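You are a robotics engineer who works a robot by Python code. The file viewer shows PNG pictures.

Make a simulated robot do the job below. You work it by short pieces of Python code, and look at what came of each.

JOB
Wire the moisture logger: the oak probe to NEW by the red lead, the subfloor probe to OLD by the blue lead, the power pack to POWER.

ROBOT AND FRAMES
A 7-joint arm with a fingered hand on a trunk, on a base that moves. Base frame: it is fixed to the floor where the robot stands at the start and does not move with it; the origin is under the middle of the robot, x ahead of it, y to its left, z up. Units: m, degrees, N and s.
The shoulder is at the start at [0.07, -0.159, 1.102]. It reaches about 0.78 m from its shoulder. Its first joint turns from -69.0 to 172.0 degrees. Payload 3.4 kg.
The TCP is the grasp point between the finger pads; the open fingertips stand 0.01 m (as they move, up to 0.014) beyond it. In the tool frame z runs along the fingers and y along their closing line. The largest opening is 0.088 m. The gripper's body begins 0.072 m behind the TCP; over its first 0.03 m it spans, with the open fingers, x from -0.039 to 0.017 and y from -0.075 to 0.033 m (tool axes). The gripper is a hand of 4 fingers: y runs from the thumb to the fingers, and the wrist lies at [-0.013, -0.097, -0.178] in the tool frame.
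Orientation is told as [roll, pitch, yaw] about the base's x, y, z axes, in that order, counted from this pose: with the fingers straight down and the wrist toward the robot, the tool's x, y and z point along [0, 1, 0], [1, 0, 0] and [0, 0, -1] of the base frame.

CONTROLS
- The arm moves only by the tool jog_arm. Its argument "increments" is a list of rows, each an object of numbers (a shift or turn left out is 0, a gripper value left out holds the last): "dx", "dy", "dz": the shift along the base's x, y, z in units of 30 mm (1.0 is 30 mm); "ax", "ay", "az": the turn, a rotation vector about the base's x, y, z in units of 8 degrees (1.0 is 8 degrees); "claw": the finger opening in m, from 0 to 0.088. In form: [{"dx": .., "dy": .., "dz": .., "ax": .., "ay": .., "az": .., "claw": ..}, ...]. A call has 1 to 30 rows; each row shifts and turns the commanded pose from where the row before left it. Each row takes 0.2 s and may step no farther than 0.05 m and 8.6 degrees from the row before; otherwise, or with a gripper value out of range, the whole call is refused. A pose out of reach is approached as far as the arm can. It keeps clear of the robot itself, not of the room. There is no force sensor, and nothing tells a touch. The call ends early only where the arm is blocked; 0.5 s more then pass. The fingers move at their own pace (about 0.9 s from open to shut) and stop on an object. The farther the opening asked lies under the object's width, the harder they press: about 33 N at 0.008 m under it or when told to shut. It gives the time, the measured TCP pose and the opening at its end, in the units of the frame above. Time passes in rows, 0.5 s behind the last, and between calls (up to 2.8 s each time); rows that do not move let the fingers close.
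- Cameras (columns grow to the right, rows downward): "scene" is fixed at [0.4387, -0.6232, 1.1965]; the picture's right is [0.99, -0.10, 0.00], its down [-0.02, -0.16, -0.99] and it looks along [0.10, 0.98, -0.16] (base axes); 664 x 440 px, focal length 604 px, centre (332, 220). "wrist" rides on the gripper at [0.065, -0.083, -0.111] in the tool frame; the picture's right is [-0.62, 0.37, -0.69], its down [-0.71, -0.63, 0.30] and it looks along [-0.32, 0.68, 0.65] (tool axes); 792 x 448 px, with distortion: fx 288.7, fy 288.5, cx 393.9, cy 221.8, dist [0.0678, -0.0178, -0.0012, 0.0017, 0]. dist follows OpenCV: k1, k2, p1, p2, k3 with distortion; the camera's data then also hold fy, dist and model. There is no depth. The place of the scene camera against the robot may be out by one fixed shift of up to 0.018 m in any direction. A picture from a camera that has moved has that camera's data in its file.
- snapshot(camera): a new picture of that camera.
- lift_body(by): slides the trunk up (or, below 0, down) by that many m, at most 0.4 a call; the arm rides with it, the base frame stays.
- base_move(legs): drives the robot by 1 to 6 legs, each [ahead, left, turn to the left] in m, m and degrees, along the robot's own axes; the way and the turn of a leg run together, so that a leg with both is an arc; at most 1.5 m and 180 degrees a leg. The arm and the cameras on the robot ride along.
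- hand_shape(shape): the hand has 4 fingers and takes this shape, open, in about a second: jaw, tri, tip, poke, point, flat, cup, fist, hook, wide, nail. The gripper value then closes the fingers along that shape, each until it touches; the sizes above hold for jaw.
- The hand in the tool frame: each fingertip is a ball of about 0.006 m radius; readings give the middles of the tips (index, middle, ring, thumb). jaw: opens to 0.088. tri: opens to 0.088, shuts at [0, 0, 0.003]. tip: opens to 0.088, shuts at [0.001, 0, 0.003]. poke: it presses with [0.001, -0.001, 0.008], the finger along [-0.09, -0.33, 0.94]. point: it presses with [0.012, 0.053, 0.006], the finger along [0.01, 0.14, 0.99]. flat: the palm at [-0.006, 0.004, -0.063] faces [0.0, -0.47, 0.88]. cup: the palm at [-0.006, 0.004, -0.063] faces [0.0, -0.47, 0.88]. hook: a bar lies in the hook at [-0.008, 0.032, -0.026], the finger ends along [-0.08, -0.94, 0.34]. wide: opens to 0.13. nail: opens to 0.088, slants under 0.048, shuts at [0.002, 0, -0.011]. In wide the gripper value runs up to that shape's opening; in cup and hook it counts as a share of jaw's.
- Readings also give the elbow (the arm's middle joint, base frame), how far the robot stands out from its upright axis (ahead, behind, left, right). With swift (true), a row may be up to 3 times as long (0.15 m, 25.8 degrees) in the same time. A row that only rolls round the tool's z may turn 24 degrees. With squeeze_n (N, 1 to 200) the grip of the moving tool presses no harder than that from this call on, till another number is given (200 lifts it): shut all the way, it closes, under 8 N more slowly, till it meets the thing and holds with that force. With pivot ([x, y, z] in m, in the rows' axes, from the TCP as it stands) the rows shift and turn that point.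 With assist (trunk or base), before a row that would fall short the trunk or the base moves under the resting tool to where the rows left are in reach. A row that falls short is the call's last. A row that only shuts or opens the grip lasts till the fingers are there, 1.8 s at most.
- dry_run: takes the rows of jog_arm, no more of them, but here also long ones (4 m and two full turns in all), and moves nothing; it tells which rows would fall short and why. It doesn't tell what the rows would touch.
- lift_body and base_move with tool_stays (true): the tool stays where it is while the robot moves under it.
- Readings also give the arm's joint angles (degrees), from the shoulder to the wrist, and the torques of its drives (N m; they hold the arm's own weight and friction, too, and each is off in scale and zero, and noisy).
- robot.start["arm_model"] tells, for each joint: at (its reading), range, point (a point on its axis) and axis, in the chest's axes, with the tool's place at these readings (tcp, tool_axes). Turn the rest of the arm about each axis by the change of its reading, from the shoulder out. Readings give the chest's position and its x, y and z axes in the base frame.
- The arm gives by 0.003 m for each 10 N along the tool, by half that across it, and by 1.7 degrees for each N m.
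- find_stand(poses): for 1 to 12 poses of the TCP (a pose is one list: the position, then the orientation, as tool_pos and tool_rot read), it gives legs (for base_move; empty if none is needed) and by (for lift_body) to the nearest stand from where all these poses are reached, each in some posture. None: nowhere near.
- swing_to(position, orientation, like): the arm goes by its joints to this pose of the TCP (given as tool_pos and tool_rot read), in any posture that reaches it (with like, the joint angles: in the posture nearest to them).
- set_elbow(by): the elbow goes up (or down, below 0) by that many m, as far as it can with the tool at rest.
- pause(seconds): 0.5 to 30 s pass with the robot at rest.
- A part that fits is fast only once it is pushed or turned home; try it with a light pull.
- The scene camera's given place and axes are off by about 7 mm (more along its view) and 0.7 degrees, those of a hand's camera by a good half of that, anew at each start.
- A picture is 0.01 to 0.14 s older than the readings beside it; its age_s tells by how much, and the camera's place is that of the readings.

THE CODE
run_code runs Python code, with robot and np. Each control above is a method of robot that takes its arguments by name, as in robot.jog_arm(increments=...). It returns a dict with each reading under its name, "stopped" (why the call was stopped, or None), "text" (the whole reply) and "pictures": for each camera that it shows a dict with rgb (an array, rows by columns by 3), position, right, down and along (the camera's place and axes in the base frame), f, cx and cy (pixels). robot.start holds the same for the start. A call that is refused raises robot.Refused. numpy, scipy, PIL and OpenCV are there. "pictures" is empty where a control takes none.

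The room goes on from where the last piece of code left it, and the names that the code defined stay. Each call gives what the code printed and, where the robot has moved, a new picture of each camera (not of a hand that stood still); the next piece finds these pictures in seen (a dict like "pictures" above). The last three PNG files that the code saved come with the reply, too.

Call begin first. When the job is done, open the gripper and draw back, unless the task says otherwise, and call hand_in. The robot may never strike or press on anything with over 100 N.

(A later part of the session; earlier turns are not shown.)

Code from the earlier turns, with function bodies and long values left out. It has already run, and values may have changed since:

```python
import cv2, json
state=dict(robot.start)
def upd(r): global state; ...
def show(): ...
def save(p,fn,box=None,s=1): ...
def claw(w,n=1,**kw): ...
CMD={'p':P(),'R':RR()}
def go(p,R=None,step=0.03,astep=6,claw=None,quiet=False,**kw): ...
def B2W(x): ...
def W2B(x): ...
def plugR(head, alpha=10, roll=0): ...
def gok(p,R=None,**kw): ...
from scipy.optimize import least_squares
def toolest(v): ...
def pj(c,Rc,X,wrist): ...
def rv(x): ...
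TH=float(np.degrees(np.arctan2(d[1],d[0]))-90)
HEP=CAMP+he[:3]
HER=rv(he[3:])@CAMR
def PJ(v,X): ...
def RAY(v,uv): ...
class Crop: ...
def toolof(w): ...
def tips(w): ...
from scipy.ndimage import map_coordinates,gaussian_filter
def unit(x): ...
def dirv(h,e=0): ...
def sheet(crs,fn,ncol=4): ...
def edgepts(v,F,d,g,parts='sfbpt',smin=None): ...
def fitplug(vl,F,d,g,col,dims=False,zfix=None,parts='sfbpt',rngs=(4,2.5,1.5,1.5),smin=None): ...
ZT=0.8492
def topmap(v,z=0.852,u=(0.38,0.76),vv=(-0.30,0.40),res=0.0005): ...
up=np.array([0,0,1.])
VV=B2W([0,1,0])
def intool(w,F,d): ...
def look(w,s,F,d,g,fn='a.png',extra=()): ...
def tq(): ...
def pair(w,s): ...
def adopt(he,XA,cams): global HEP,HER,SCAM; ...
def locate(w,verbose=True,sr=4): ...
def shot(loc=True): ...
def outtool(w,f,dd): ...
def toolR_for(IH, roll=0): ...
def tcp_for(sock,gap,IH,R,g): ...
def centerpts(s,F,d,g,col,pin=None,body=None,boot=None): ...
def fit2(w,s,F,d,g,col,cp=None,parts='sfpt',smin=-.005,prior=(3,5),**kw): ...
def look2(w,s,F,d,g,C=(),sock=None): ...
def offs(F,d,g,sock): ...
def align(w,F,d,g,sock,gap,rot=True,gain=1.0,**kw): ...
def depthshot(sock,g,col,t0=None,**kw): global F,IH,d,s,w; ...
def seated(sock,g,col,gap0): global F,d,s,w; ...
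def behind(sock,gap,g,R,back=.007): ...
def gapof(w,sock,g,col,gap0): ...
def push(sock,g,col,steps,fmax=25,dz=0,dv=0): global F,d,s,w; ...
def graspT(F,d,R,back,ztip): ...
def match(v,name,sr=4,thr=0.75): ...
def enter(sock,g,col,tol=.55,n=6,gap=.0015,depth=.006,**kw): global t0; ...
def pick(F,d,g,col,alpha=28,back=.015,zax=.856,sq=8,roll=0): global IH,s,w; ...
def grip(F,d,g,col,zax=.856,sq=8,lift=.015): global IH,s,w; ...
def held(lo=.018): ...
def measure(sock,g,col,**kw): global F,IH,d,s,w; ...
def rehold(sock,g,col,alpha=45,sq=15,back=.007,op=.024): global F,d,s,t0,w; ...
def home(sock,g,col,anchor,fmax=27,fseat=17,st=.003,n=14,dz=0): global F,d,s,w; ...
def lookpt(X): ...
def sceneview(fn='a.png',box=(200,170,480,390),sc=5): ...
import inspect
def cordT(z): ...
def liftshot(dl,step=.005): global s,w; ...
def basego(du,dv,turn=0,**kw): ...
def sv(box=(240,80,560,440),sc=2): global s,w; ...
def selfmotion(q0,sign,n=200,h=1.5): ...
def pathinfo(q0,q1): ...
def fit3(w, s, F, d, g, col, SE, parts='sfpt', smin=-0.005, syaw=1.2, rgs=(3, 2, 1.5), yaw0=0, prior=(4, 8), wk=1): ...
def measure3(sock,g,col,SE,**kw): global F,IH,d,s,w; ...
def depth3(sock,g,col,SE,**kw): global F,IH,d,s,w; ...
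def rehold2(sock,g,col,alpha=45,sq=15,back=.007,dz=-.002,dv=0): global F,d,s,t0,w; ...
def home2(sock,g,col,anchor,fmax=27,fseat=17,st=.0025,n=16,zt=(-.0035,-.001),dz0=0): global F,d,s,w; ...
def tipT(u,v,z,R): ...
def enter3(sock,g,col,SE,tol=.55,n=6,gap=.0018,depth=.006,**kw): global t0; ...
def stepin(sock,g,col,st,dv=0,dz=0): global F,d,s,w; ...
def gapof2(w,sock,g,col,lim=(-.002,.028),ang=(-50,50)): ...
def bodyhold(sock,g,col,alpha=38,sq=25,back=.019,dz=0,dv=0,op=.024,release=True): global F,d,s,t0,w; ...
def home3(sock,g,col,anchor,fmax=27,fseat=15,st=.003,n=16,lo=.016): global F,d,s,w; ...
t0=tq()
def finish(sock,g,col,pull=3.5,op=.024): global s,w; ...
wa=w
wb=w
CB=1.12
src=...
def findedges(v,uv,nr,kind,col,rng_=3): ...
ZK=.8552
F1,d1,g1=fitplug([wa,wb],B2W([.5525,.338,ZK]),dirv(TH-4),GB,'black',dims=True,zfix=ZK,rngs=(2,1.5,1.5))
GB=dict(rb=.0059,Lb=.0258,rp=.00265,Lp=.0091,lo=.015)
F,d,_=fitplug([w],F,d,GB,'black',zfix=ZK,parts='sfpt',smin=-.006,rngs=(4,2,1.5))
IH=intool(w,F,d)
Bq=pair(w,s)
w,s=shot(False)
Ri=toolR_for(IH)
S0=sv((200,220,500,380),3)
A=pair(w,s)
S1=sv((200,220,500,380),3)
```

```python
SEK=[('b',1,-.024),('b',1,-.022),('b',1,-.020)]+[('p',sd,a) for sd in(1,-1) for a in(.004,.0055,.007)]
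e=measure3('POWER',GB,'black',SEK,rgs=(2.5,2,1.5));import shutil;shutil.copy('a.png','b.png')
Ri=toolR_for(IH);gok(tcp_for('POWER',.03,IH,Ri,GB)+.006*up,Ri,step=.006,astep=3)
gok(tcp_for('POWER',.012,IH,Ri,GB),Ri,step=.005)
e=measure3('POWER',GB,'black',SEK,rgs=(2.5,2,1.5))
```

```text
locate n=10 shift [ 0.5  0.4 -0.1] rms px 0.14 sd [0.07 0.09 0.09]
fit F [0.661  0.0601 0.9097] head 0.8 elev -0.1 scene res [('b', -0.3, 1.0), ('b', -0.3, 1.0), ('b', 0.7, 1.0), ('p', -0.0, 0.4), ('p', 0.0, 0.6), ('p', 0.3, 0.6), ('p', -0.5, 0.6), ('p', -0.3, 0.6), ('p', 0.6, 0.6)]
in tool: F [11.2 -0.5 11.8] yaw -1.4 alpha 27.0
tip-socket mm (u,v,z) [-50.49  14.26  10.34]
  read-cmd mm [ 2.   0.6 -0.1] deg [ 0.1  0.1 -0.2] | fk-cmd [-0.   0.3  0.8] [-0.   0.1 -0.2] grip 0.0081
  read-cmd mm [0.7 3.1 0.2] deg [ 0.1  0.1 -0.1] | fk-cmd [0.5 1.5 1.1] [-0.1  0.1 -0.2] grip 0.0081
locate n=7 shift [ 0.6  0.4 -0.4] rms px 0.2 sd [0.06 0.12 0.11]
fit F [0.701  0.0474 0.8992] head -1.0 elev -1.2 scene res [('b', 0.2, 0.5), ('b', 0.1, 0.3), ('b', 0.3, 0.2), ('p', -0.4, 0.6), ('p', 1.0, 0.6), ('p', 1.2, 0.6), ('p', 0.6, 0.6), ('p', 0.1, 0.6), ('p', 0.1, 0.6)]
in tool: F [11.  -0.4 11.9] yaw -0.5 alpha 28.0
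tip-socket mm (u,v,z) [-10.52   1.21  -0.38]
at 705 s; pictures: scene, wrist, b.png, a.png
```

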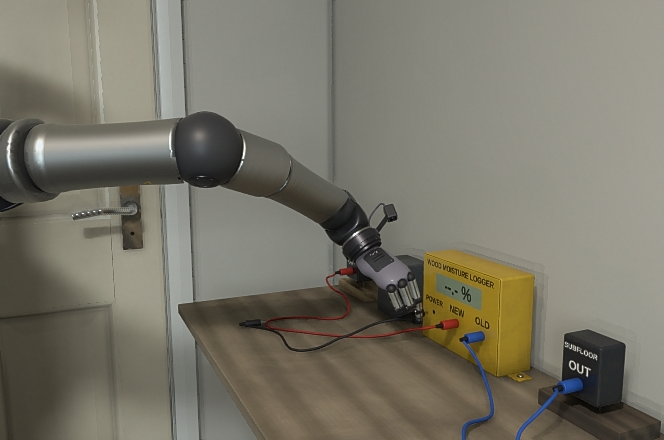

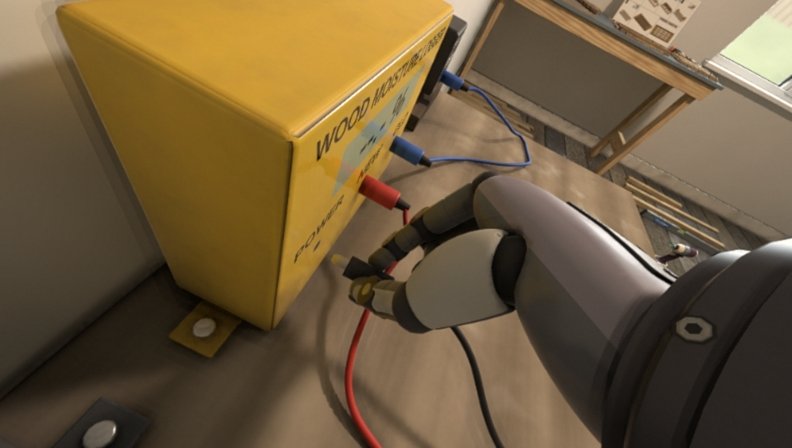

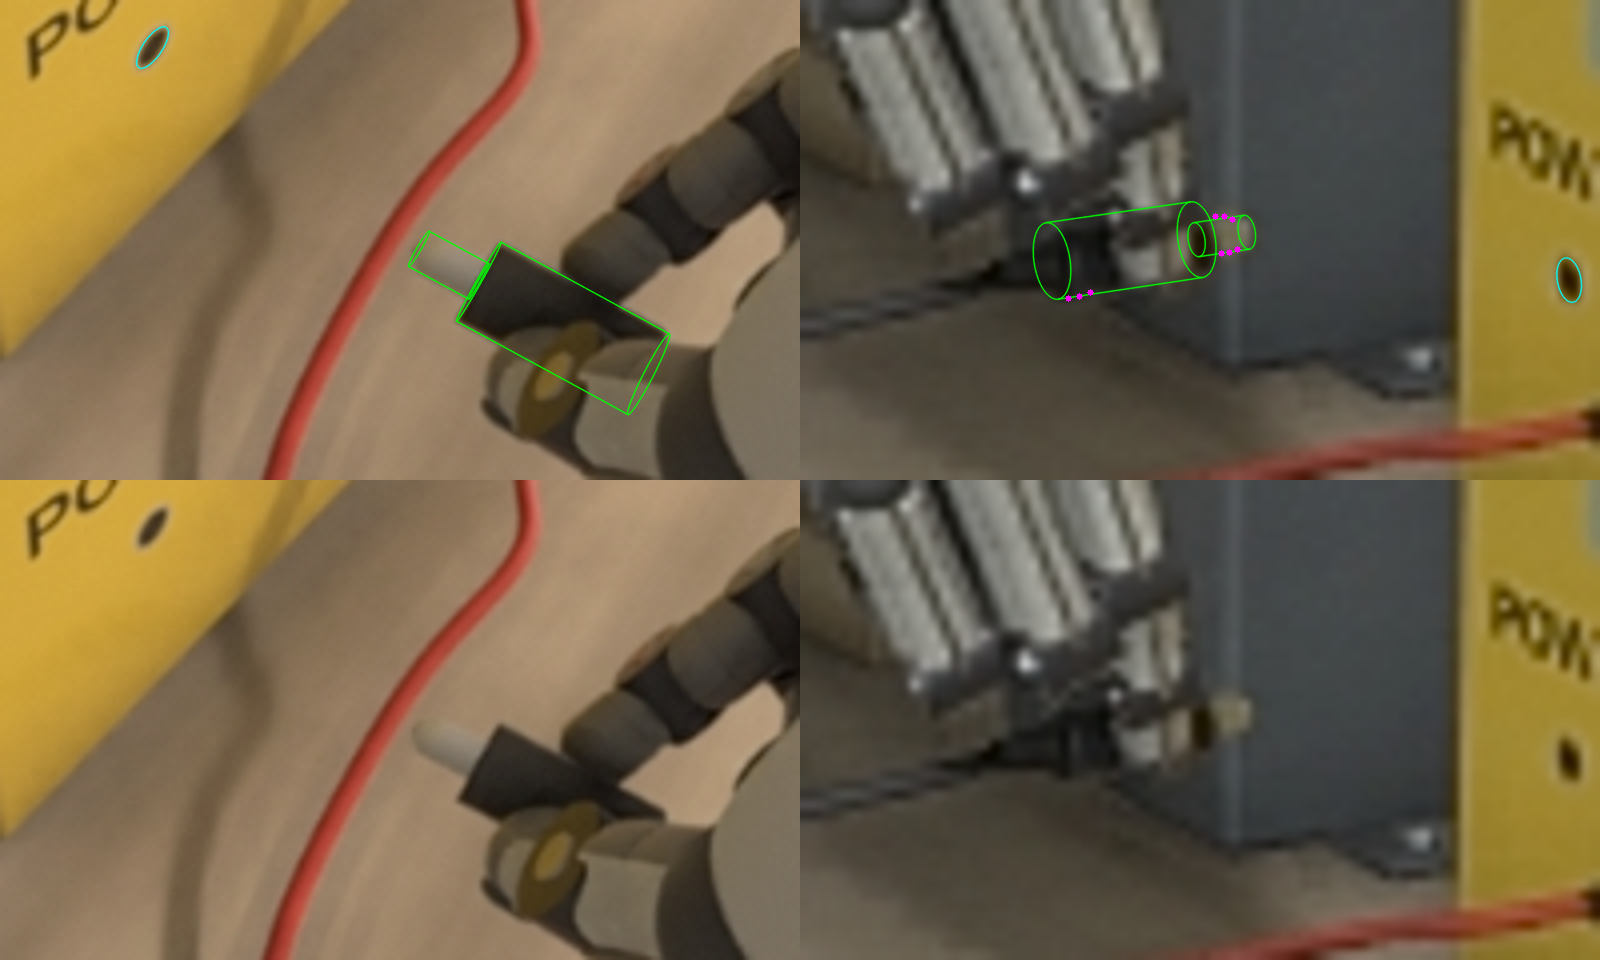

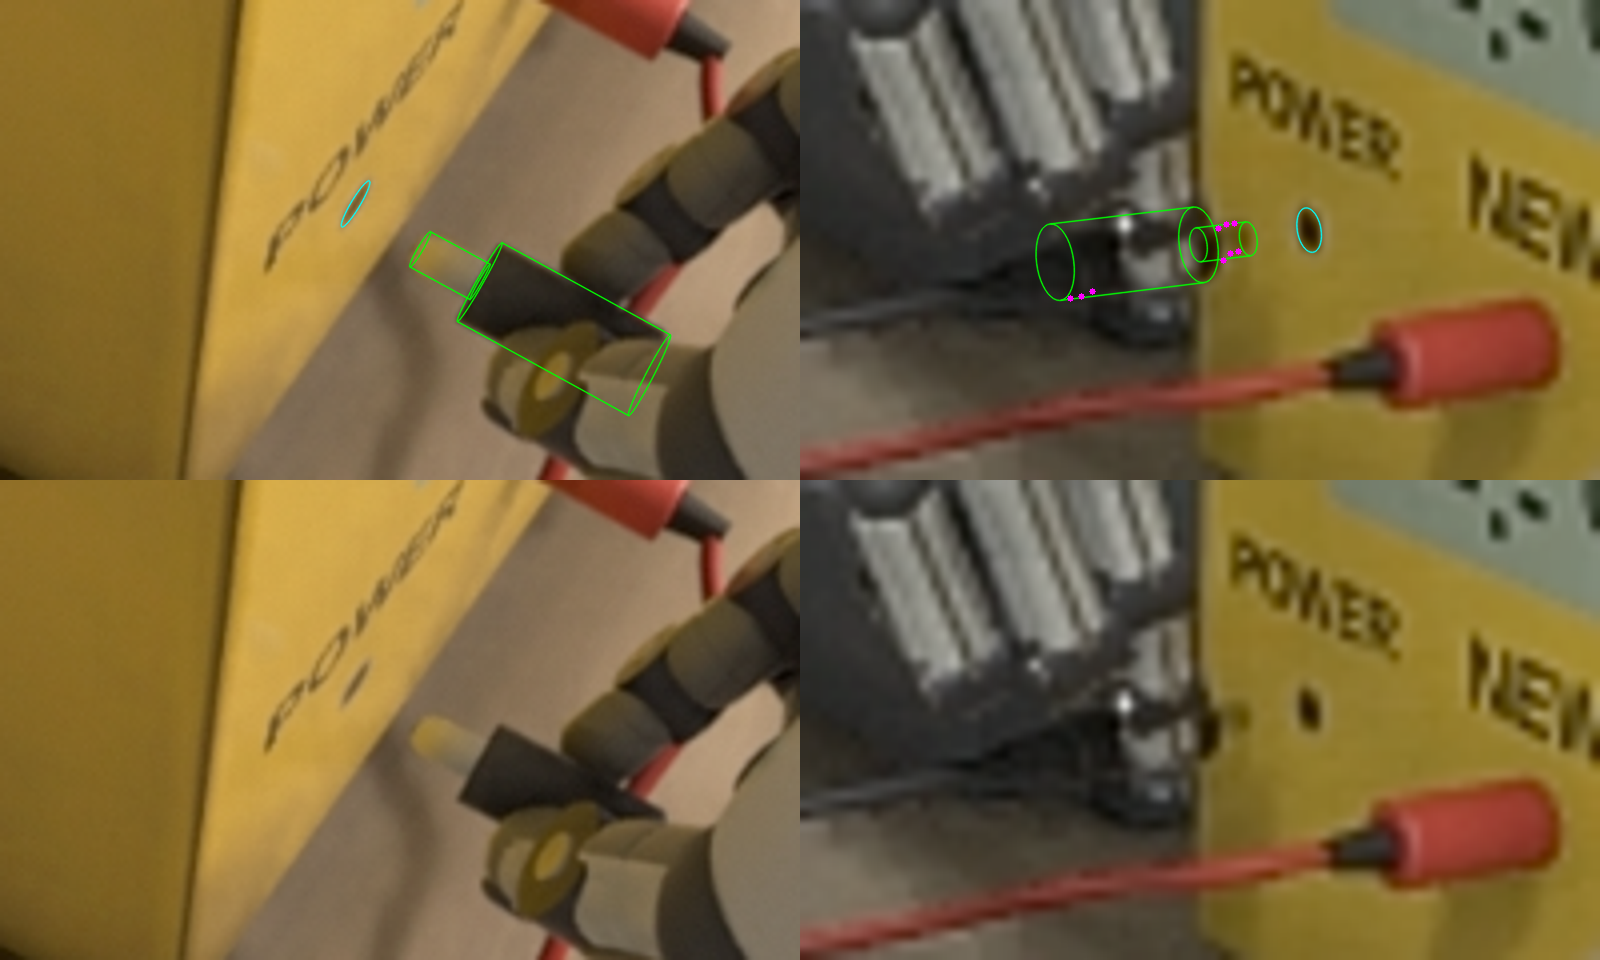

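```python
def ONAX(v,uv,ax,val):
    o,dd=RAY(v,uv);return o+dd*(val-o@ax)/(dd@ax)
REF=dict(w=w,pts=[((203,327),up,ZT+.005),((98,433),up,ZT+.005),((293,137),VV,.0795),((272,327),up,ZT+.001),((170,336),up,ZT+.003),((210,357),up,ZT+.003),((407,205),VV,-.014),((428,161),VV,-.074),((466,86),VV,-.249)])
def setref(v,pts):
    REF['w']=v;REF['uv']=np.array([p[0] for p in pts],np.float32);REF['X']=np.array([ONAX(v,np.array(p[0],float),p[1],p[2]) for p in pts]);print(np.array([W2B(x) for x in REF['X']]).round(3))
setref(w,REF['pts'])
locate0=locate
def locate(w,verbose=True,sr=4):
    if REF.get('w') is None: return locate0(w,verbose,sr)
    w.pop('fit',None);p0,Rt0=toolest(w);X=REF['X'];g0=cv2.cvtColor(REF['w']['rgb'],cv2.COLOR_RGB2GRAY);g1=cv2.cvtColor(w['rgb'],cv2.COLOR_RGB2GRAY)
    pr=PJ(w,X);uv=[];keep=[]
    for i,(a,b) in enumerate(zip(REF['uv'],pr)):
        if not(12<b[0]<780 and 12<b[1]<436): continue
        T=cv2.getRectSubPix(g0.astype(np.float32),(17,17),(float(a[0]-.5),float(a[1]-.5)));I=cv2.getRectSubPix(g1.astype(np.float32),(29,29),(float(b[0]-.5),float(b[1]-.5)))
        T4=cv2.resize(T,None,fx=6,fy=6,interpolation=cv2.INTER_CUBIC);I4=cv2.resize(I,None,fx=6,fy=6,interpolation=cv2.INTER_CUBIC)
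        M=cv2.matchTemplate(I4,T4,cv2.TM_CCOEFF_NORMED);_,mx,_,lc=cv2.minMaxLoc(M)
        if mx>.85 and 0<min(lc) and max(lc)<72: uv.append(b+np.array(lc)/6-6);keep.append(i)
    if len(keep)<3: print('few landmarks');return locate0(w,verbose,sr)
    X=X[keep];uv=np.array(uv);sg=np.full(len(keep),.25)
    def cam(x): R=rv(x[3:]*1e-3)@Rt0;return p0+x[:3]*1e-3+R@HEP,R@HER
    def rs(x):
        a=((pj(*cam(x),X,True)-uv)/sg[:,None]).ravel();return np.r_[x[:3]/1.2,x[3:]/1.2,np.sign(a)*np.sqrt(2*(np.sqrt(1+a*a)-1)+1e-12)]
    so=least_squares(rs,np.zeros(6));w['fit']=cam(so.x)
    if verbose: print('landmarks n=%d shift'%len(keep),W2B(so.x[:3]).round(1),'res px',np.abs(pj(*w['fit'],X,True)-uv).max(1).round(1))
wref=dict(w);REF['w']=wref
w2=dict(w);locate(w2);print((toolof(w2)[0]-toolof(w)[0])*1e3)
im=w['rgb'].copy()
for a in REF['uv']: cv2.rectangle(im,tuple(int(z) for z in a-8),tuple(int(z) for z in a+8),(0,255,0),1)
save(im,'a.png',None,2)
```

```text
[[ 0.752  0.093  0.854]
 [ 0.755  0.141  0.854]
 [ 0.722  0.079  0.989]
 [ 0.723  0.077  0.85 ]
 [ 0.762  0.102  0.852]
 [ 0.74   0.103  0.852]
 [ 0.688 -0.014  0.902]
 [ 0.689 -0.074  0.901]
 [ 0.69  -0.249  0.903]]
landmarks n=9 shift [ 0.6  0.4 -0.4] res px [0.  0.  0.  0.1 0.1 0.1 0.  0.1 0. ]
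[-0.0123  0.0005  0.015 ]
at 705 s; pictures: a.png
```

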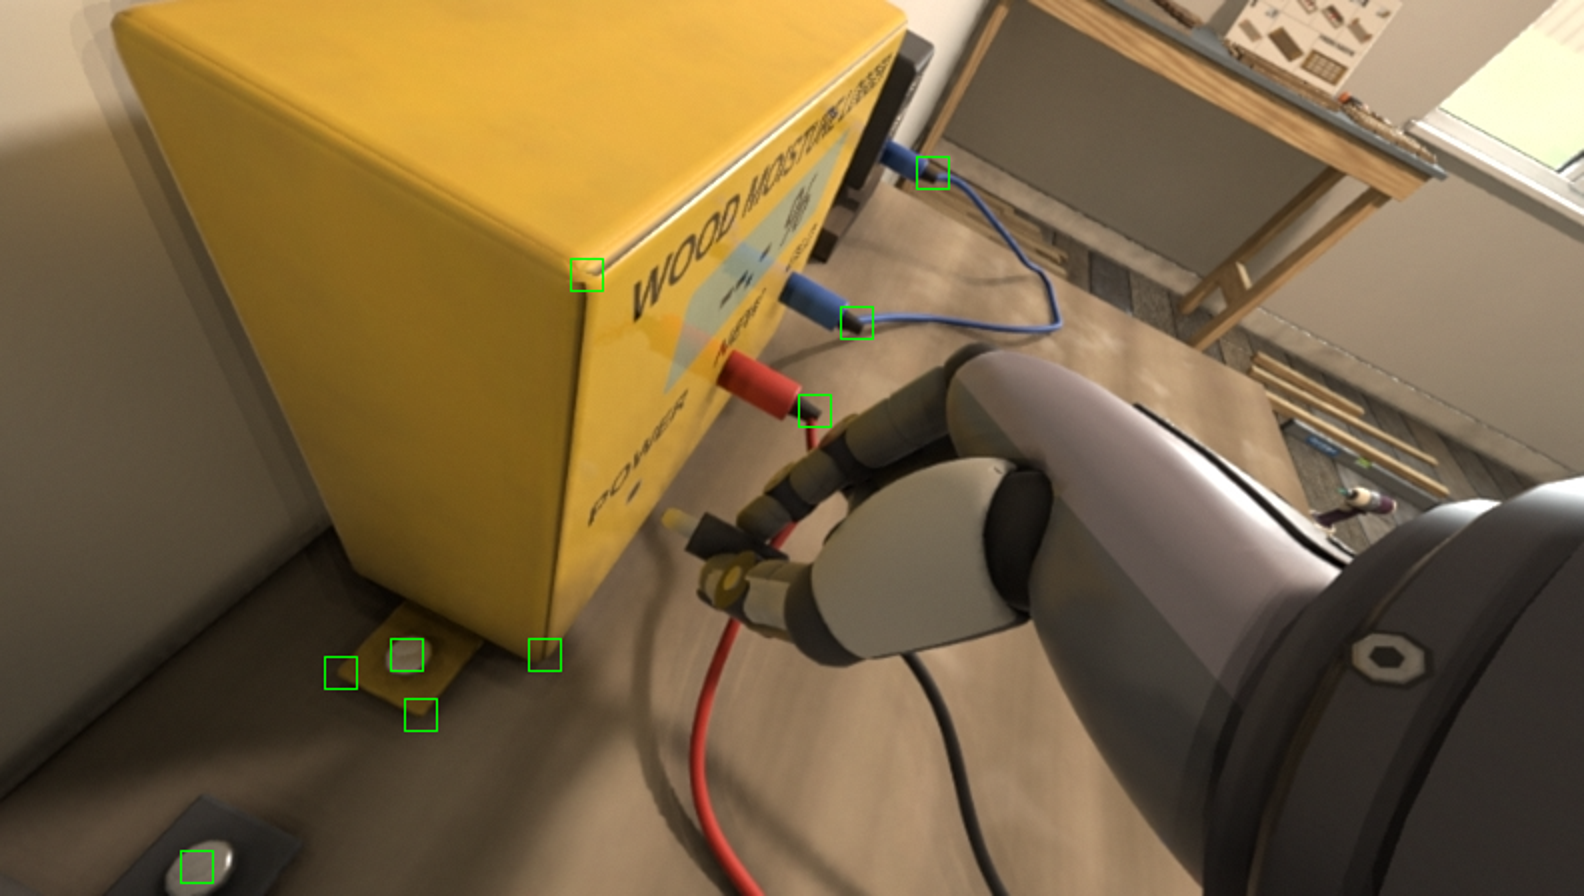

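```python
kp=[0,1,3,4,5,6,7,8];REF['uv']=REF['uv'][kp];REF['X']=REF['X'][kp]
IH=(np.array([.0111,-.00045,.01185]),unit(np.array([np.cos(np.radians(27.5)),-.015,np.sin(np.radians(27.5))])))
def enter4(sock,g,col,SE,tol=.5,n=8,gap=.002,depth=.005,**kw):
    global t0,IH
    IH0=IH
    for i in range(n):
        IH=IH0;e=measure3(sock,g,col,SE,**kw)
        if np.hypot(e[1],e[2])<tol and e[0]>-3.2: break
        align(w,F,d,g,sock,gap,rot=False,gain=.7,step=.002)
    else: return False
    shutil.copy('a.png','b.png')
    t0=tq();a=-e[0]*1e-3+.002
    go(CMD['p']+B2W([a,0,0]),step=.002,quiet=True)
    go(CMD['p']+B2W([depth-.002,0,0]),step=.0015,quiet=True);stepin(sock,g,col,0);return True
print(enter4('POWER',GB,'black',SEK,rgs=(2,1.5),prior=(.8,1.5),wk=.6,yaw0=-.9))
```

```text
landmarks n=8 shift [ 0.6  0.4 -0.4] res px [0.1 0.  0.1 0.  0.1 0.  0.1 0. ]
fit F [0.7011 0.0473 0.8991] head -0.5 elev -0.5 scene res [('b', 0.3, 0.5), ('b', 0.2, 0.3), ('b', 0.2, 0.2), ('p', -0.2, 0.6), ('p', 0.5, 0.6), ('p', 0.7, 0.6), ('p', 0.4, 0.6), ('p', 0.0, 0.6), ('p', 0.0, 0.6)]
in tool: F [11.  -0.3 12. ] yaw -1.0 alpha 27.4
tip-socket mm (u,v,z) [-10.47   1.26  -0.33]
  read-cmd mm [ 1.4  1.4 -1.1] deg [ 0.1  0.1 -0.2] | fk-cmd [0.9 2.1 1.2] [ 0.1  0.1 -0.1] grip 0.0081
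landmarks n=6 shift [ 0.5 -0.1 -0.3] res px [0.3 0.8 0.1 0.2 0.8 0.3]
fit F [0.7099 0.0459 0.8985] head -0.1 elev -0.4 scene res [('b', 0.0, 1.0), ('b', 0.0, 1.0), ('b', -0.3, 1.0), ('p', 0.7, 0.6), ('p', 0.8, 0.6), ('p', 0.8, 0.6), ('p', 0.4, 0.6), ('p', 0.0, 0.6), ('p', -0.2, 0.6)]
in tool: F [11.  -0.4 12. ] yaw -1.5 alpha 27.2
tip-socket mm (u,v,z) [-1.66 -0.07 -0.9 ]
  read-cmd mm [ 1.5  1.7 -0.2] deg [ 0.1  0.1 -0.1] | fk-cmd [1.1 0.9 0.7] [ 0.   0.1 -0.2] grip 0.0081
landmarks n=6 shift [ 1.2 -0.5 -0.6] res px [0.4 0.8 0.2 0.2 0.8 0.3]
fit F [0.7098 0.0448 0.8988] head -0.4 elev -0.5 scene res [('b', 0.2, 0.5), ('b', 0.1, 1.0), ('b', -0.2, 1.0), ('p', -0.8, 0.6), ('p', 0.8, 0.2), ('p', 0.0, 0.0), ('p', -0.2, 0.6), ('p', -0.4, 0.6), ('p', -0.5, 0.6)]
in tool: F [10.9 -0.1 12.3] yaw -1.2 alpha 27.3
tip-socket mm (u,v,z) [-1.74 -1.25 -0.6 ]
  read-cmd mm [ 3.1  1.  -1.2] deg [ 0.1  0.1 -0.2] | fk-cmd [0.8 0.3 0.1] [-0.1  0.1 -0.2] grip 0.0081
landmarks n=6 shift [ 0.5  0.4 -0.3] res px [0.3 0.8 0.1 0.3 0.8 0.2]
fit F [0.7092 0.0458 0.8989] head -0.5 elev -1.2 scene res [('b', 0.7, 0.5), ('b', 0.3, 1.0), ('b', 0.0, 1.0), ('p', -1.1, 0.6), ('p', 0.7, 0.4), ('p', 0.5, 0.3), ('p', 0.2, 0.6), ('p', -0.2, 0.6), ('p', -0.2, 0.6)]
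in tool: F [11.  -0.3 12.1] yaw -1.1 alpha 28.1
tip-socket mm (u,v,z) [-2.31 -0.28 -0.7 ]
  read-cmd mm [ 1.4  0.4 -0.6] deg [ 0.1  0.1 -0.2] | fk-cmd [0.7 0.6 0.7] [-0.   0.1 -0.1] grip 0.0081
landmarks n=6 shift [ 0.5 -0.3 -0.9] res px [0.4 0.8 0.1 0.5 1.1 0.3]
fit F [0.7093 0.0459 0.8995] head -0.4 elev -1.0 scene res [('b', 0.5, 0.6), ('b', 0.3, 1.0), ('b', -0.3, 1.0), ('p', -0.8, 0.6), ('p', 1.0, 0.5), ('p', 0.9, 0.3), ('p', 0.1, 0.6), ('p', -0.1, 0.6), ('p', -0.1, 0.6)]
in tool: F [11.  -0.3 12.1] yaw -1.2 alpha 27.8
tip-socket mm (u,v,z) [-2.2  -0.2   0.02]
gap 3.5 force [-1.   0.5  1.4] tips mid [-18.5  -0.8   4.4] behind front 15.0 [0.0016, 0.0045, 0.0042] [-0.0003, -0.0028, 0.0016]
True
at 711 s; pictures: scene, wrist, b.png, a.png
```

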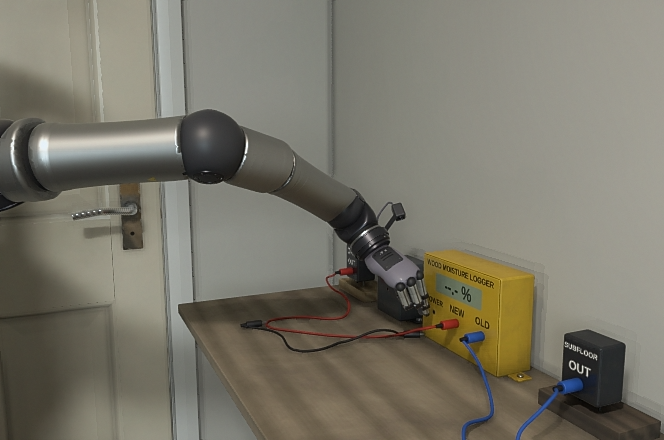

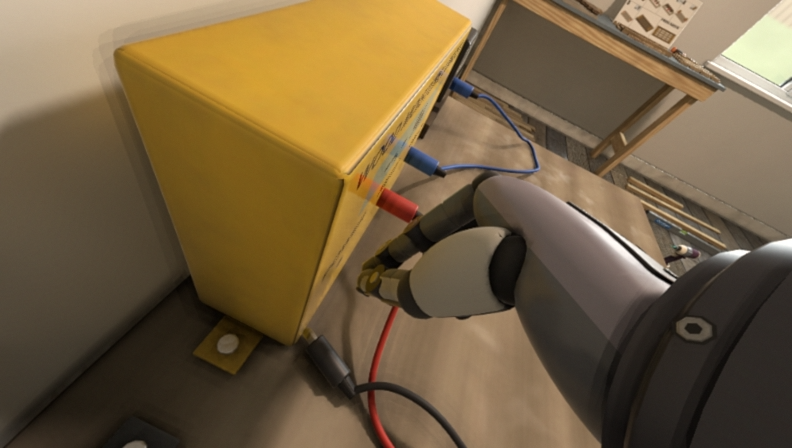

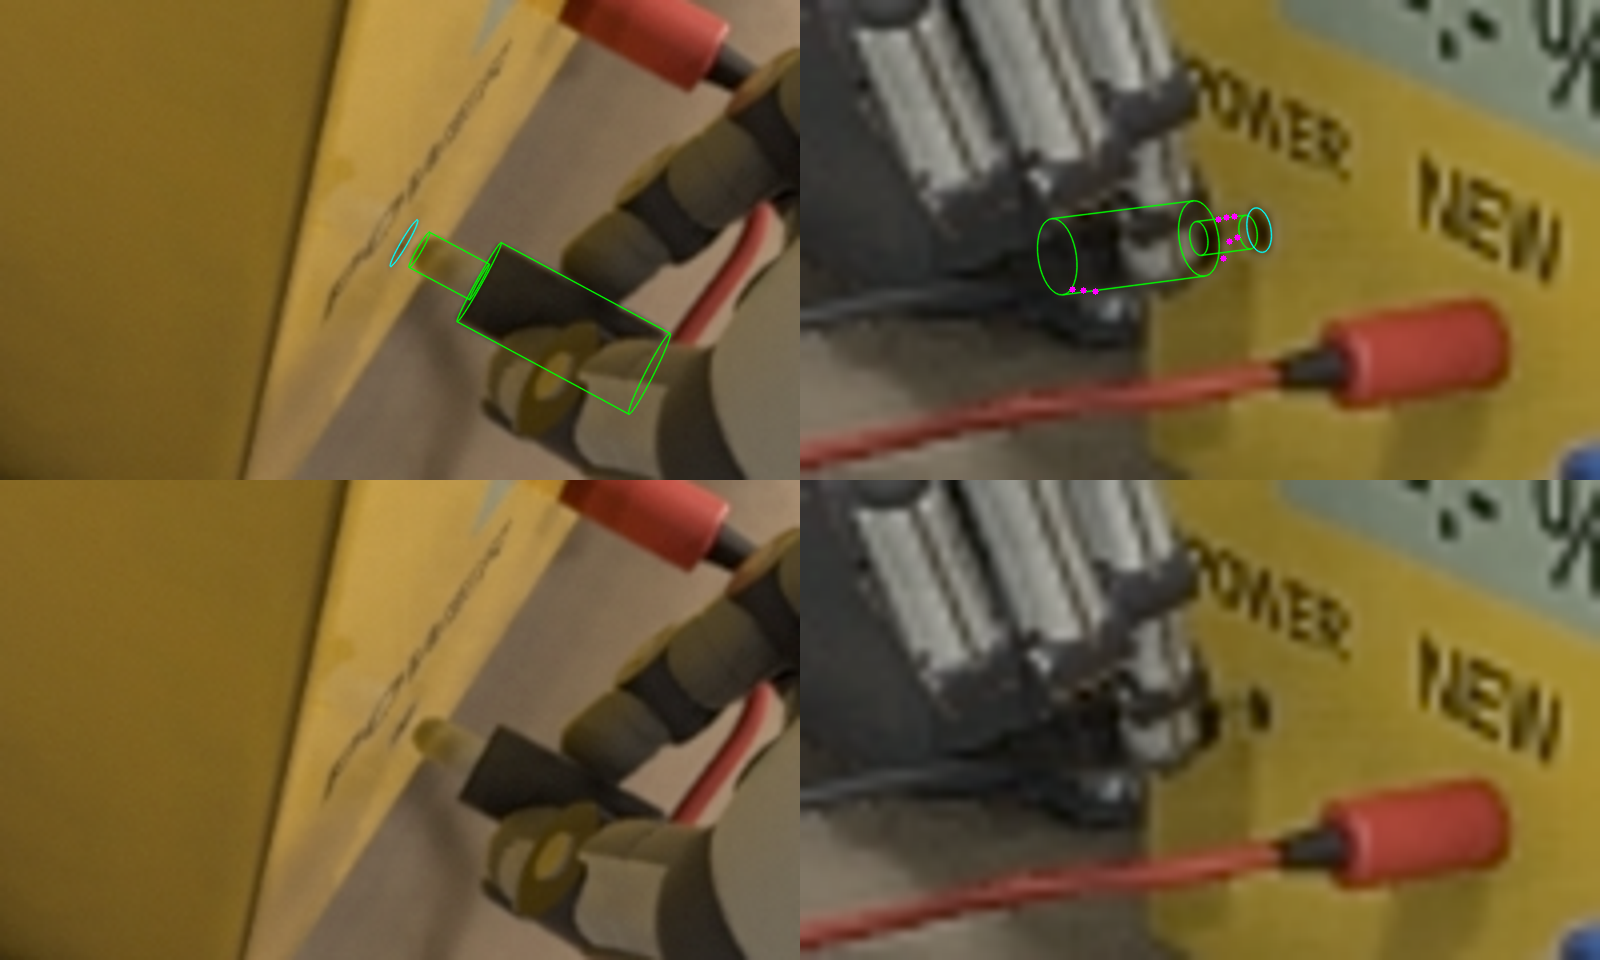

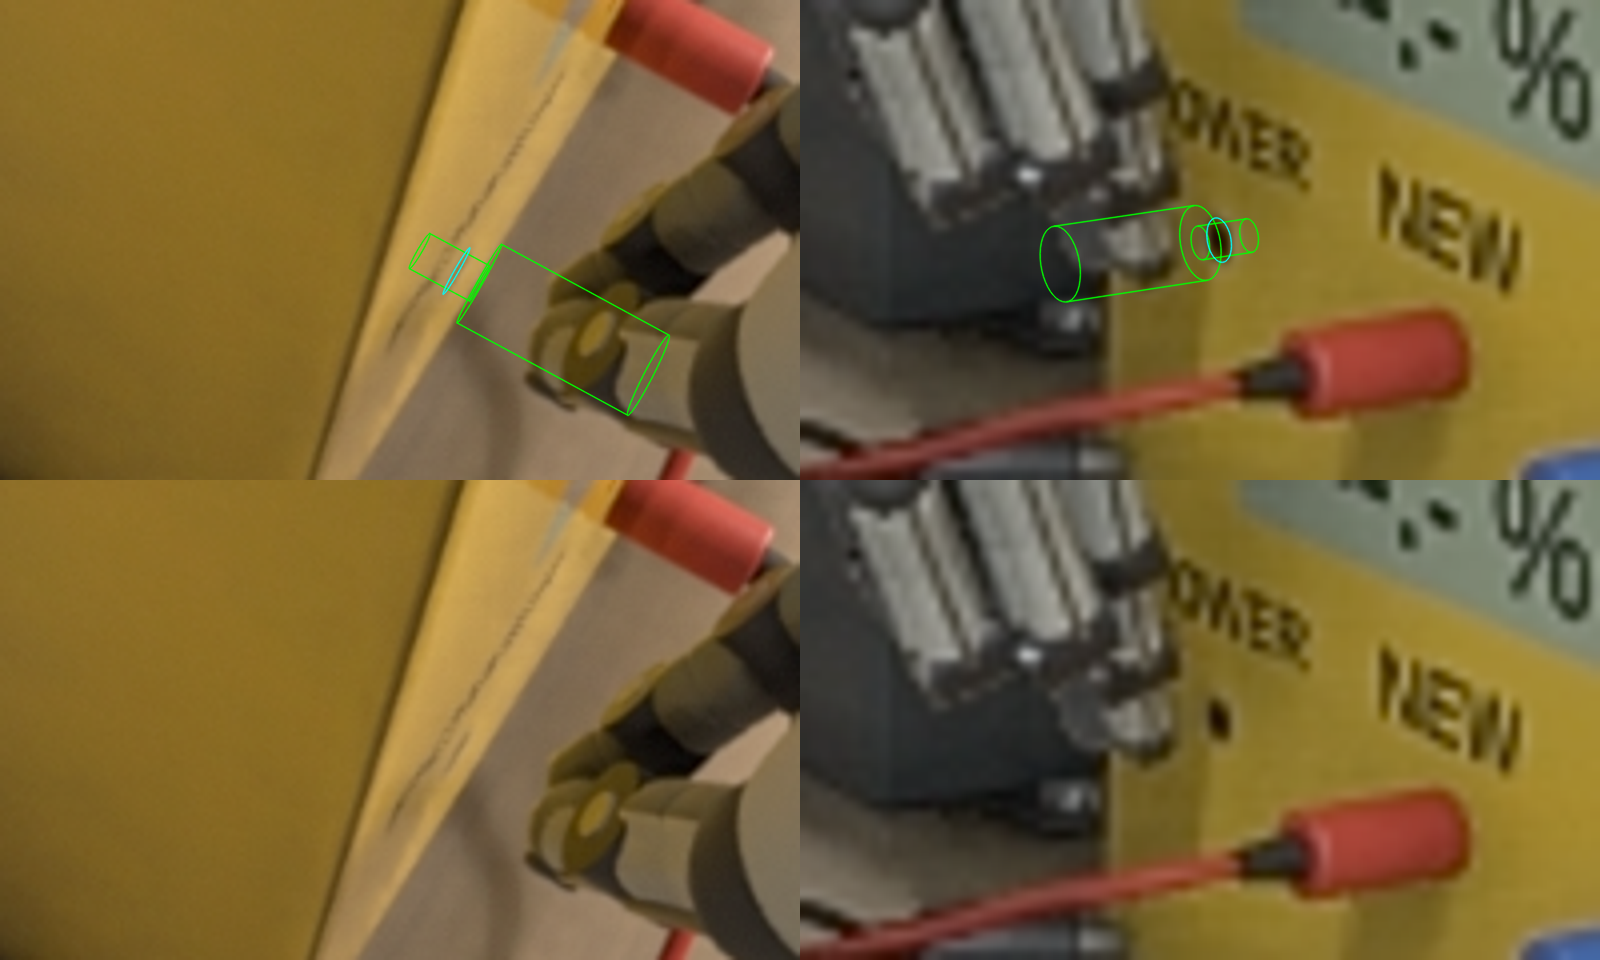

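```python
REF['w']=None
go(CMD['p']+B2W([-.04,0,.02]),step=.008);claw(.024)
gok(B2W([.60,.12,.96]),plugR(TH,20),step=.015,astep=3);w,s=shot();wa=w
save(topmap(w,z=.855,u=(.42,.76),vv=(-.05,.35),res=.0003),'c.png');save(s,'a.png',(220,260,480,370),7)
```

```text
read-cmd mm [ 2.2  0.9 -0.9] deg [ 0.1  0.1 -0.1] | fk-cmd [ 1.2 -0.1  1. ] [ 0.1  0.  -0.2] grip 0.0
  read-cmd mm [ 1.4 -1.4  0.1] deg [ 0.1  0.3 -0. ] | fk-cmd [ 0.1 -1.2  1.6] [ 0.   0.  -0.2] grip 0.0235
locate n=10 shift [ 0.2  0.  -0.2] rms px 0.12 sd [0.15 0.19 0.2 ]
at 716 s; pictures: scene, wrist, c.png, a.png
```

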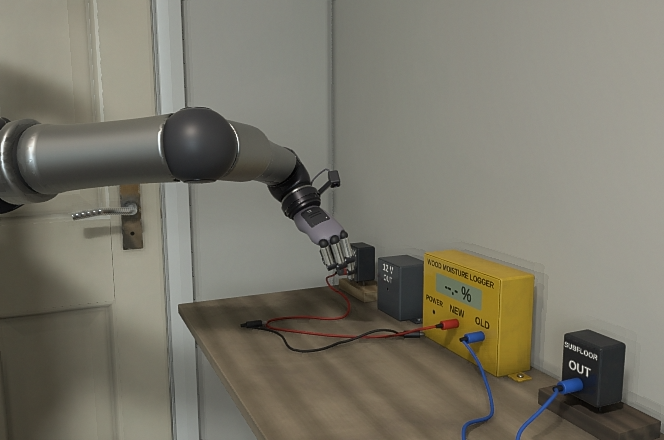

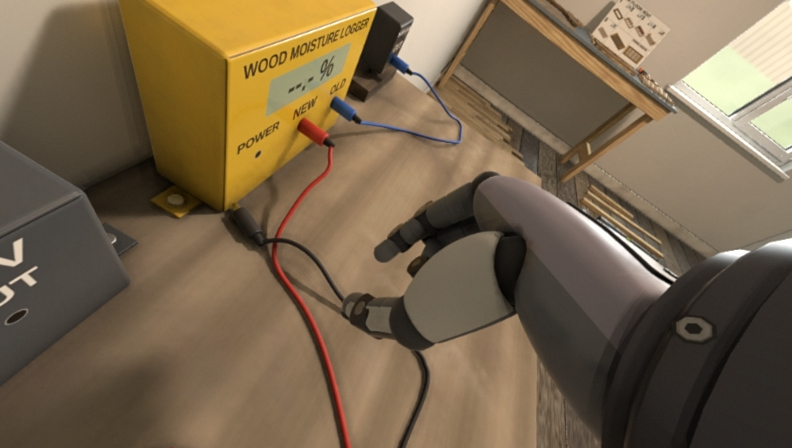

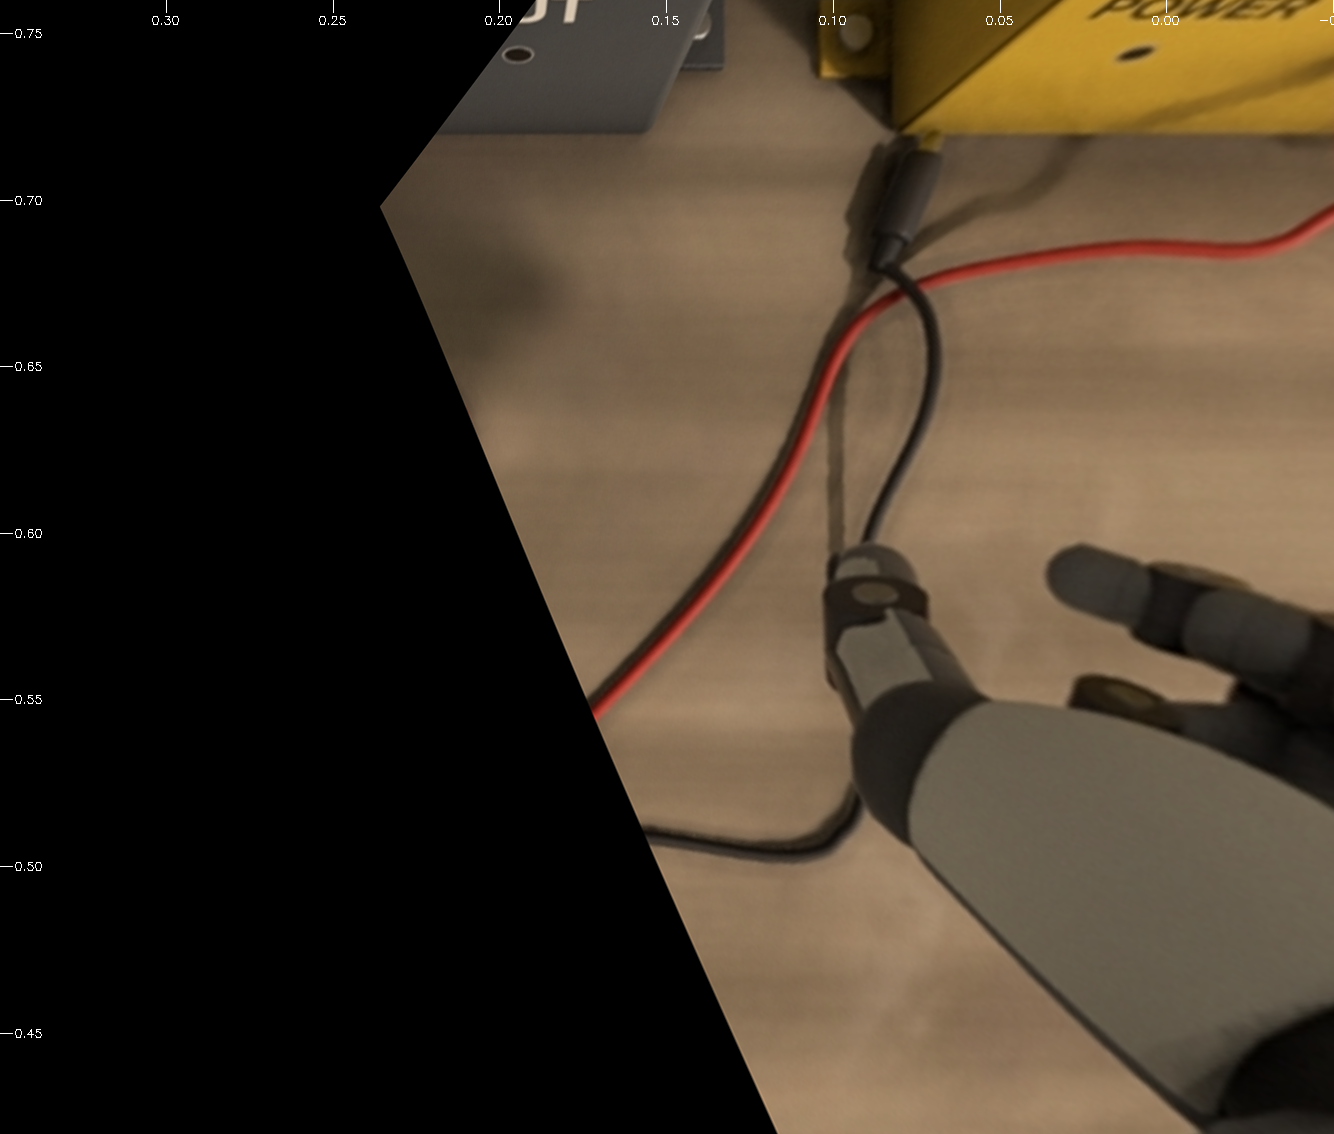

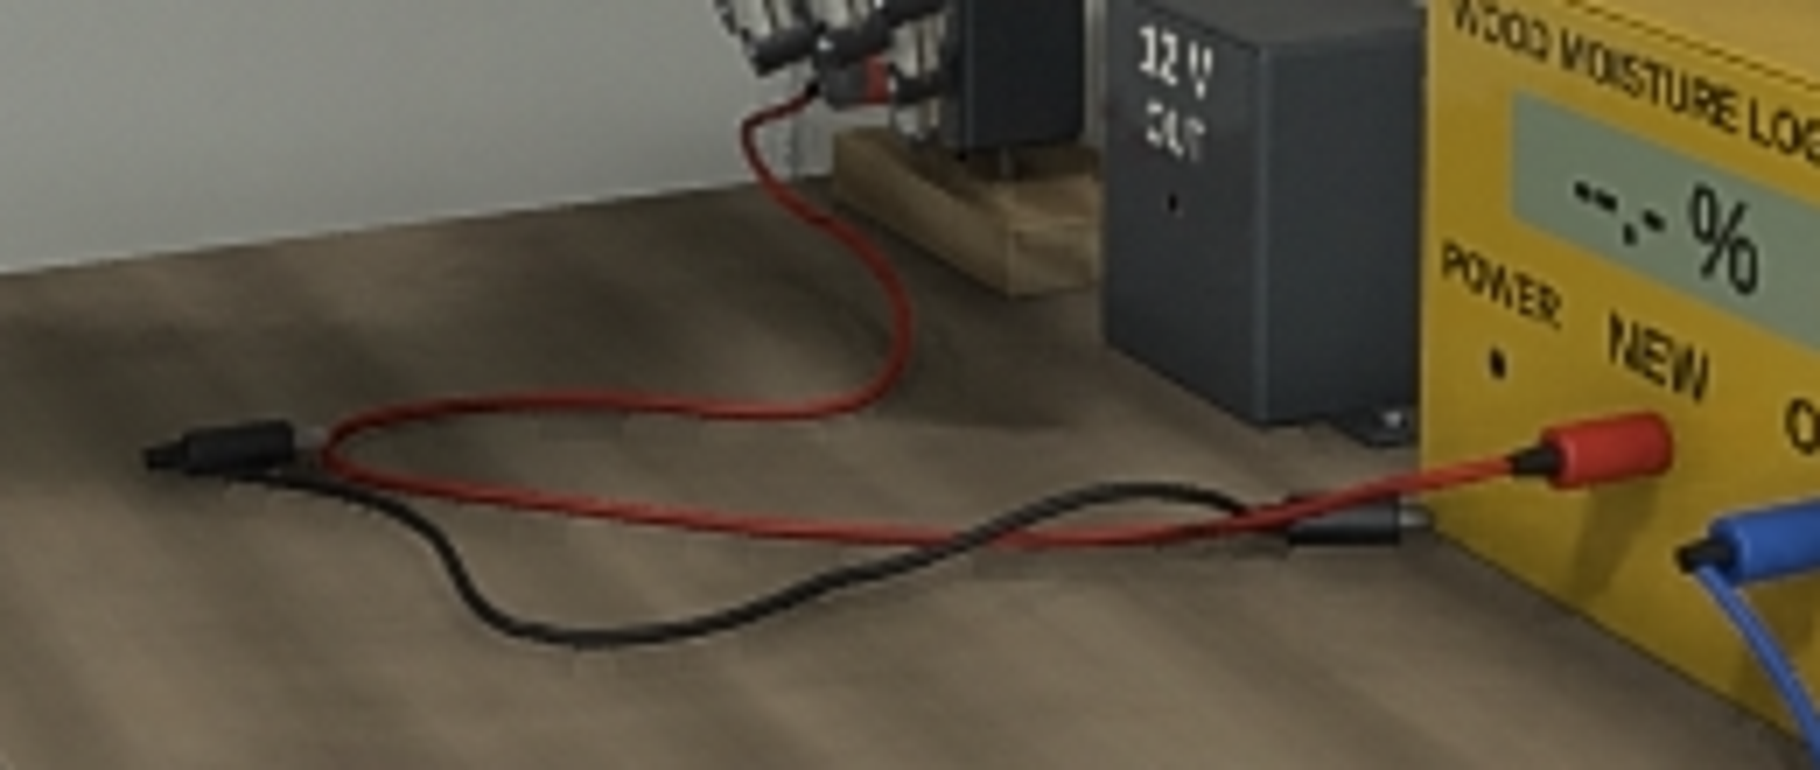

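```python
gok(B2W([.58,.0,.98]),plugR(TH+0,10),step=.015,astep=3)
upd(robot.hand_shape(shape='nail'));crs=[]
for op in(.04,.022,.012,.006):
    claw(op);w,s=shot(False);print(op,state['fingertips'],state['grip_width'])
    a=Crop(w,(400,265),(100,70),3,1.3);b_=Crop(s,PJ(s,toolof(w)[0]+.015*up)[0],(42,30),7,1.3)
    for c in(a,b_):
        for t in tips(w)[[0,3]]: c.ball(t,.006,(0,255,255))
        c.dot([toolof(w)[0]])
    crs+=[a,b_]
sheet(crs,'a.png',2)
```

```text
read-cmd mm [ 2.7 -1.  -0.6] deg [ 0.2  0.2 -0.2] | fk-cmd [ 3.6 -0.1  1.6] [ 0.1 -0.  -0.2] grip 0.0235
0.04 [[0.0012, 0.0255, -0.0107], [-0.0067, -0.0023, -0.0399], [-0.0209, -0.0062, -0.0458], [0.0007, -0.0274, -0.0105]] 0.0406
0.022 [[0.0014, 0.0168, -0.0117], [-0.0076, -0.003, -0.0399], [-0.0209, -0.0062, -0.0458], [0.003, -0.0182, -0.0116]] 0.0227
0.012 [[0.0024, 0.0118, -0.0098], [-0.0076, -0.003, -0.0399], [-0.0215, -0.0062, -0.0464], [0.0012, -0.0113, -0.0123]] 0.011
0.006 [[0.0028, 0.0094, -0.0095], [-0.0064, -0.0027, -0.0397], [-0.0215, -0.0062, -0.0464], [0.0021, -0.0101, -0.0109]] 0.0066
at 725 s; pictures: scene, wrist, a.png
```

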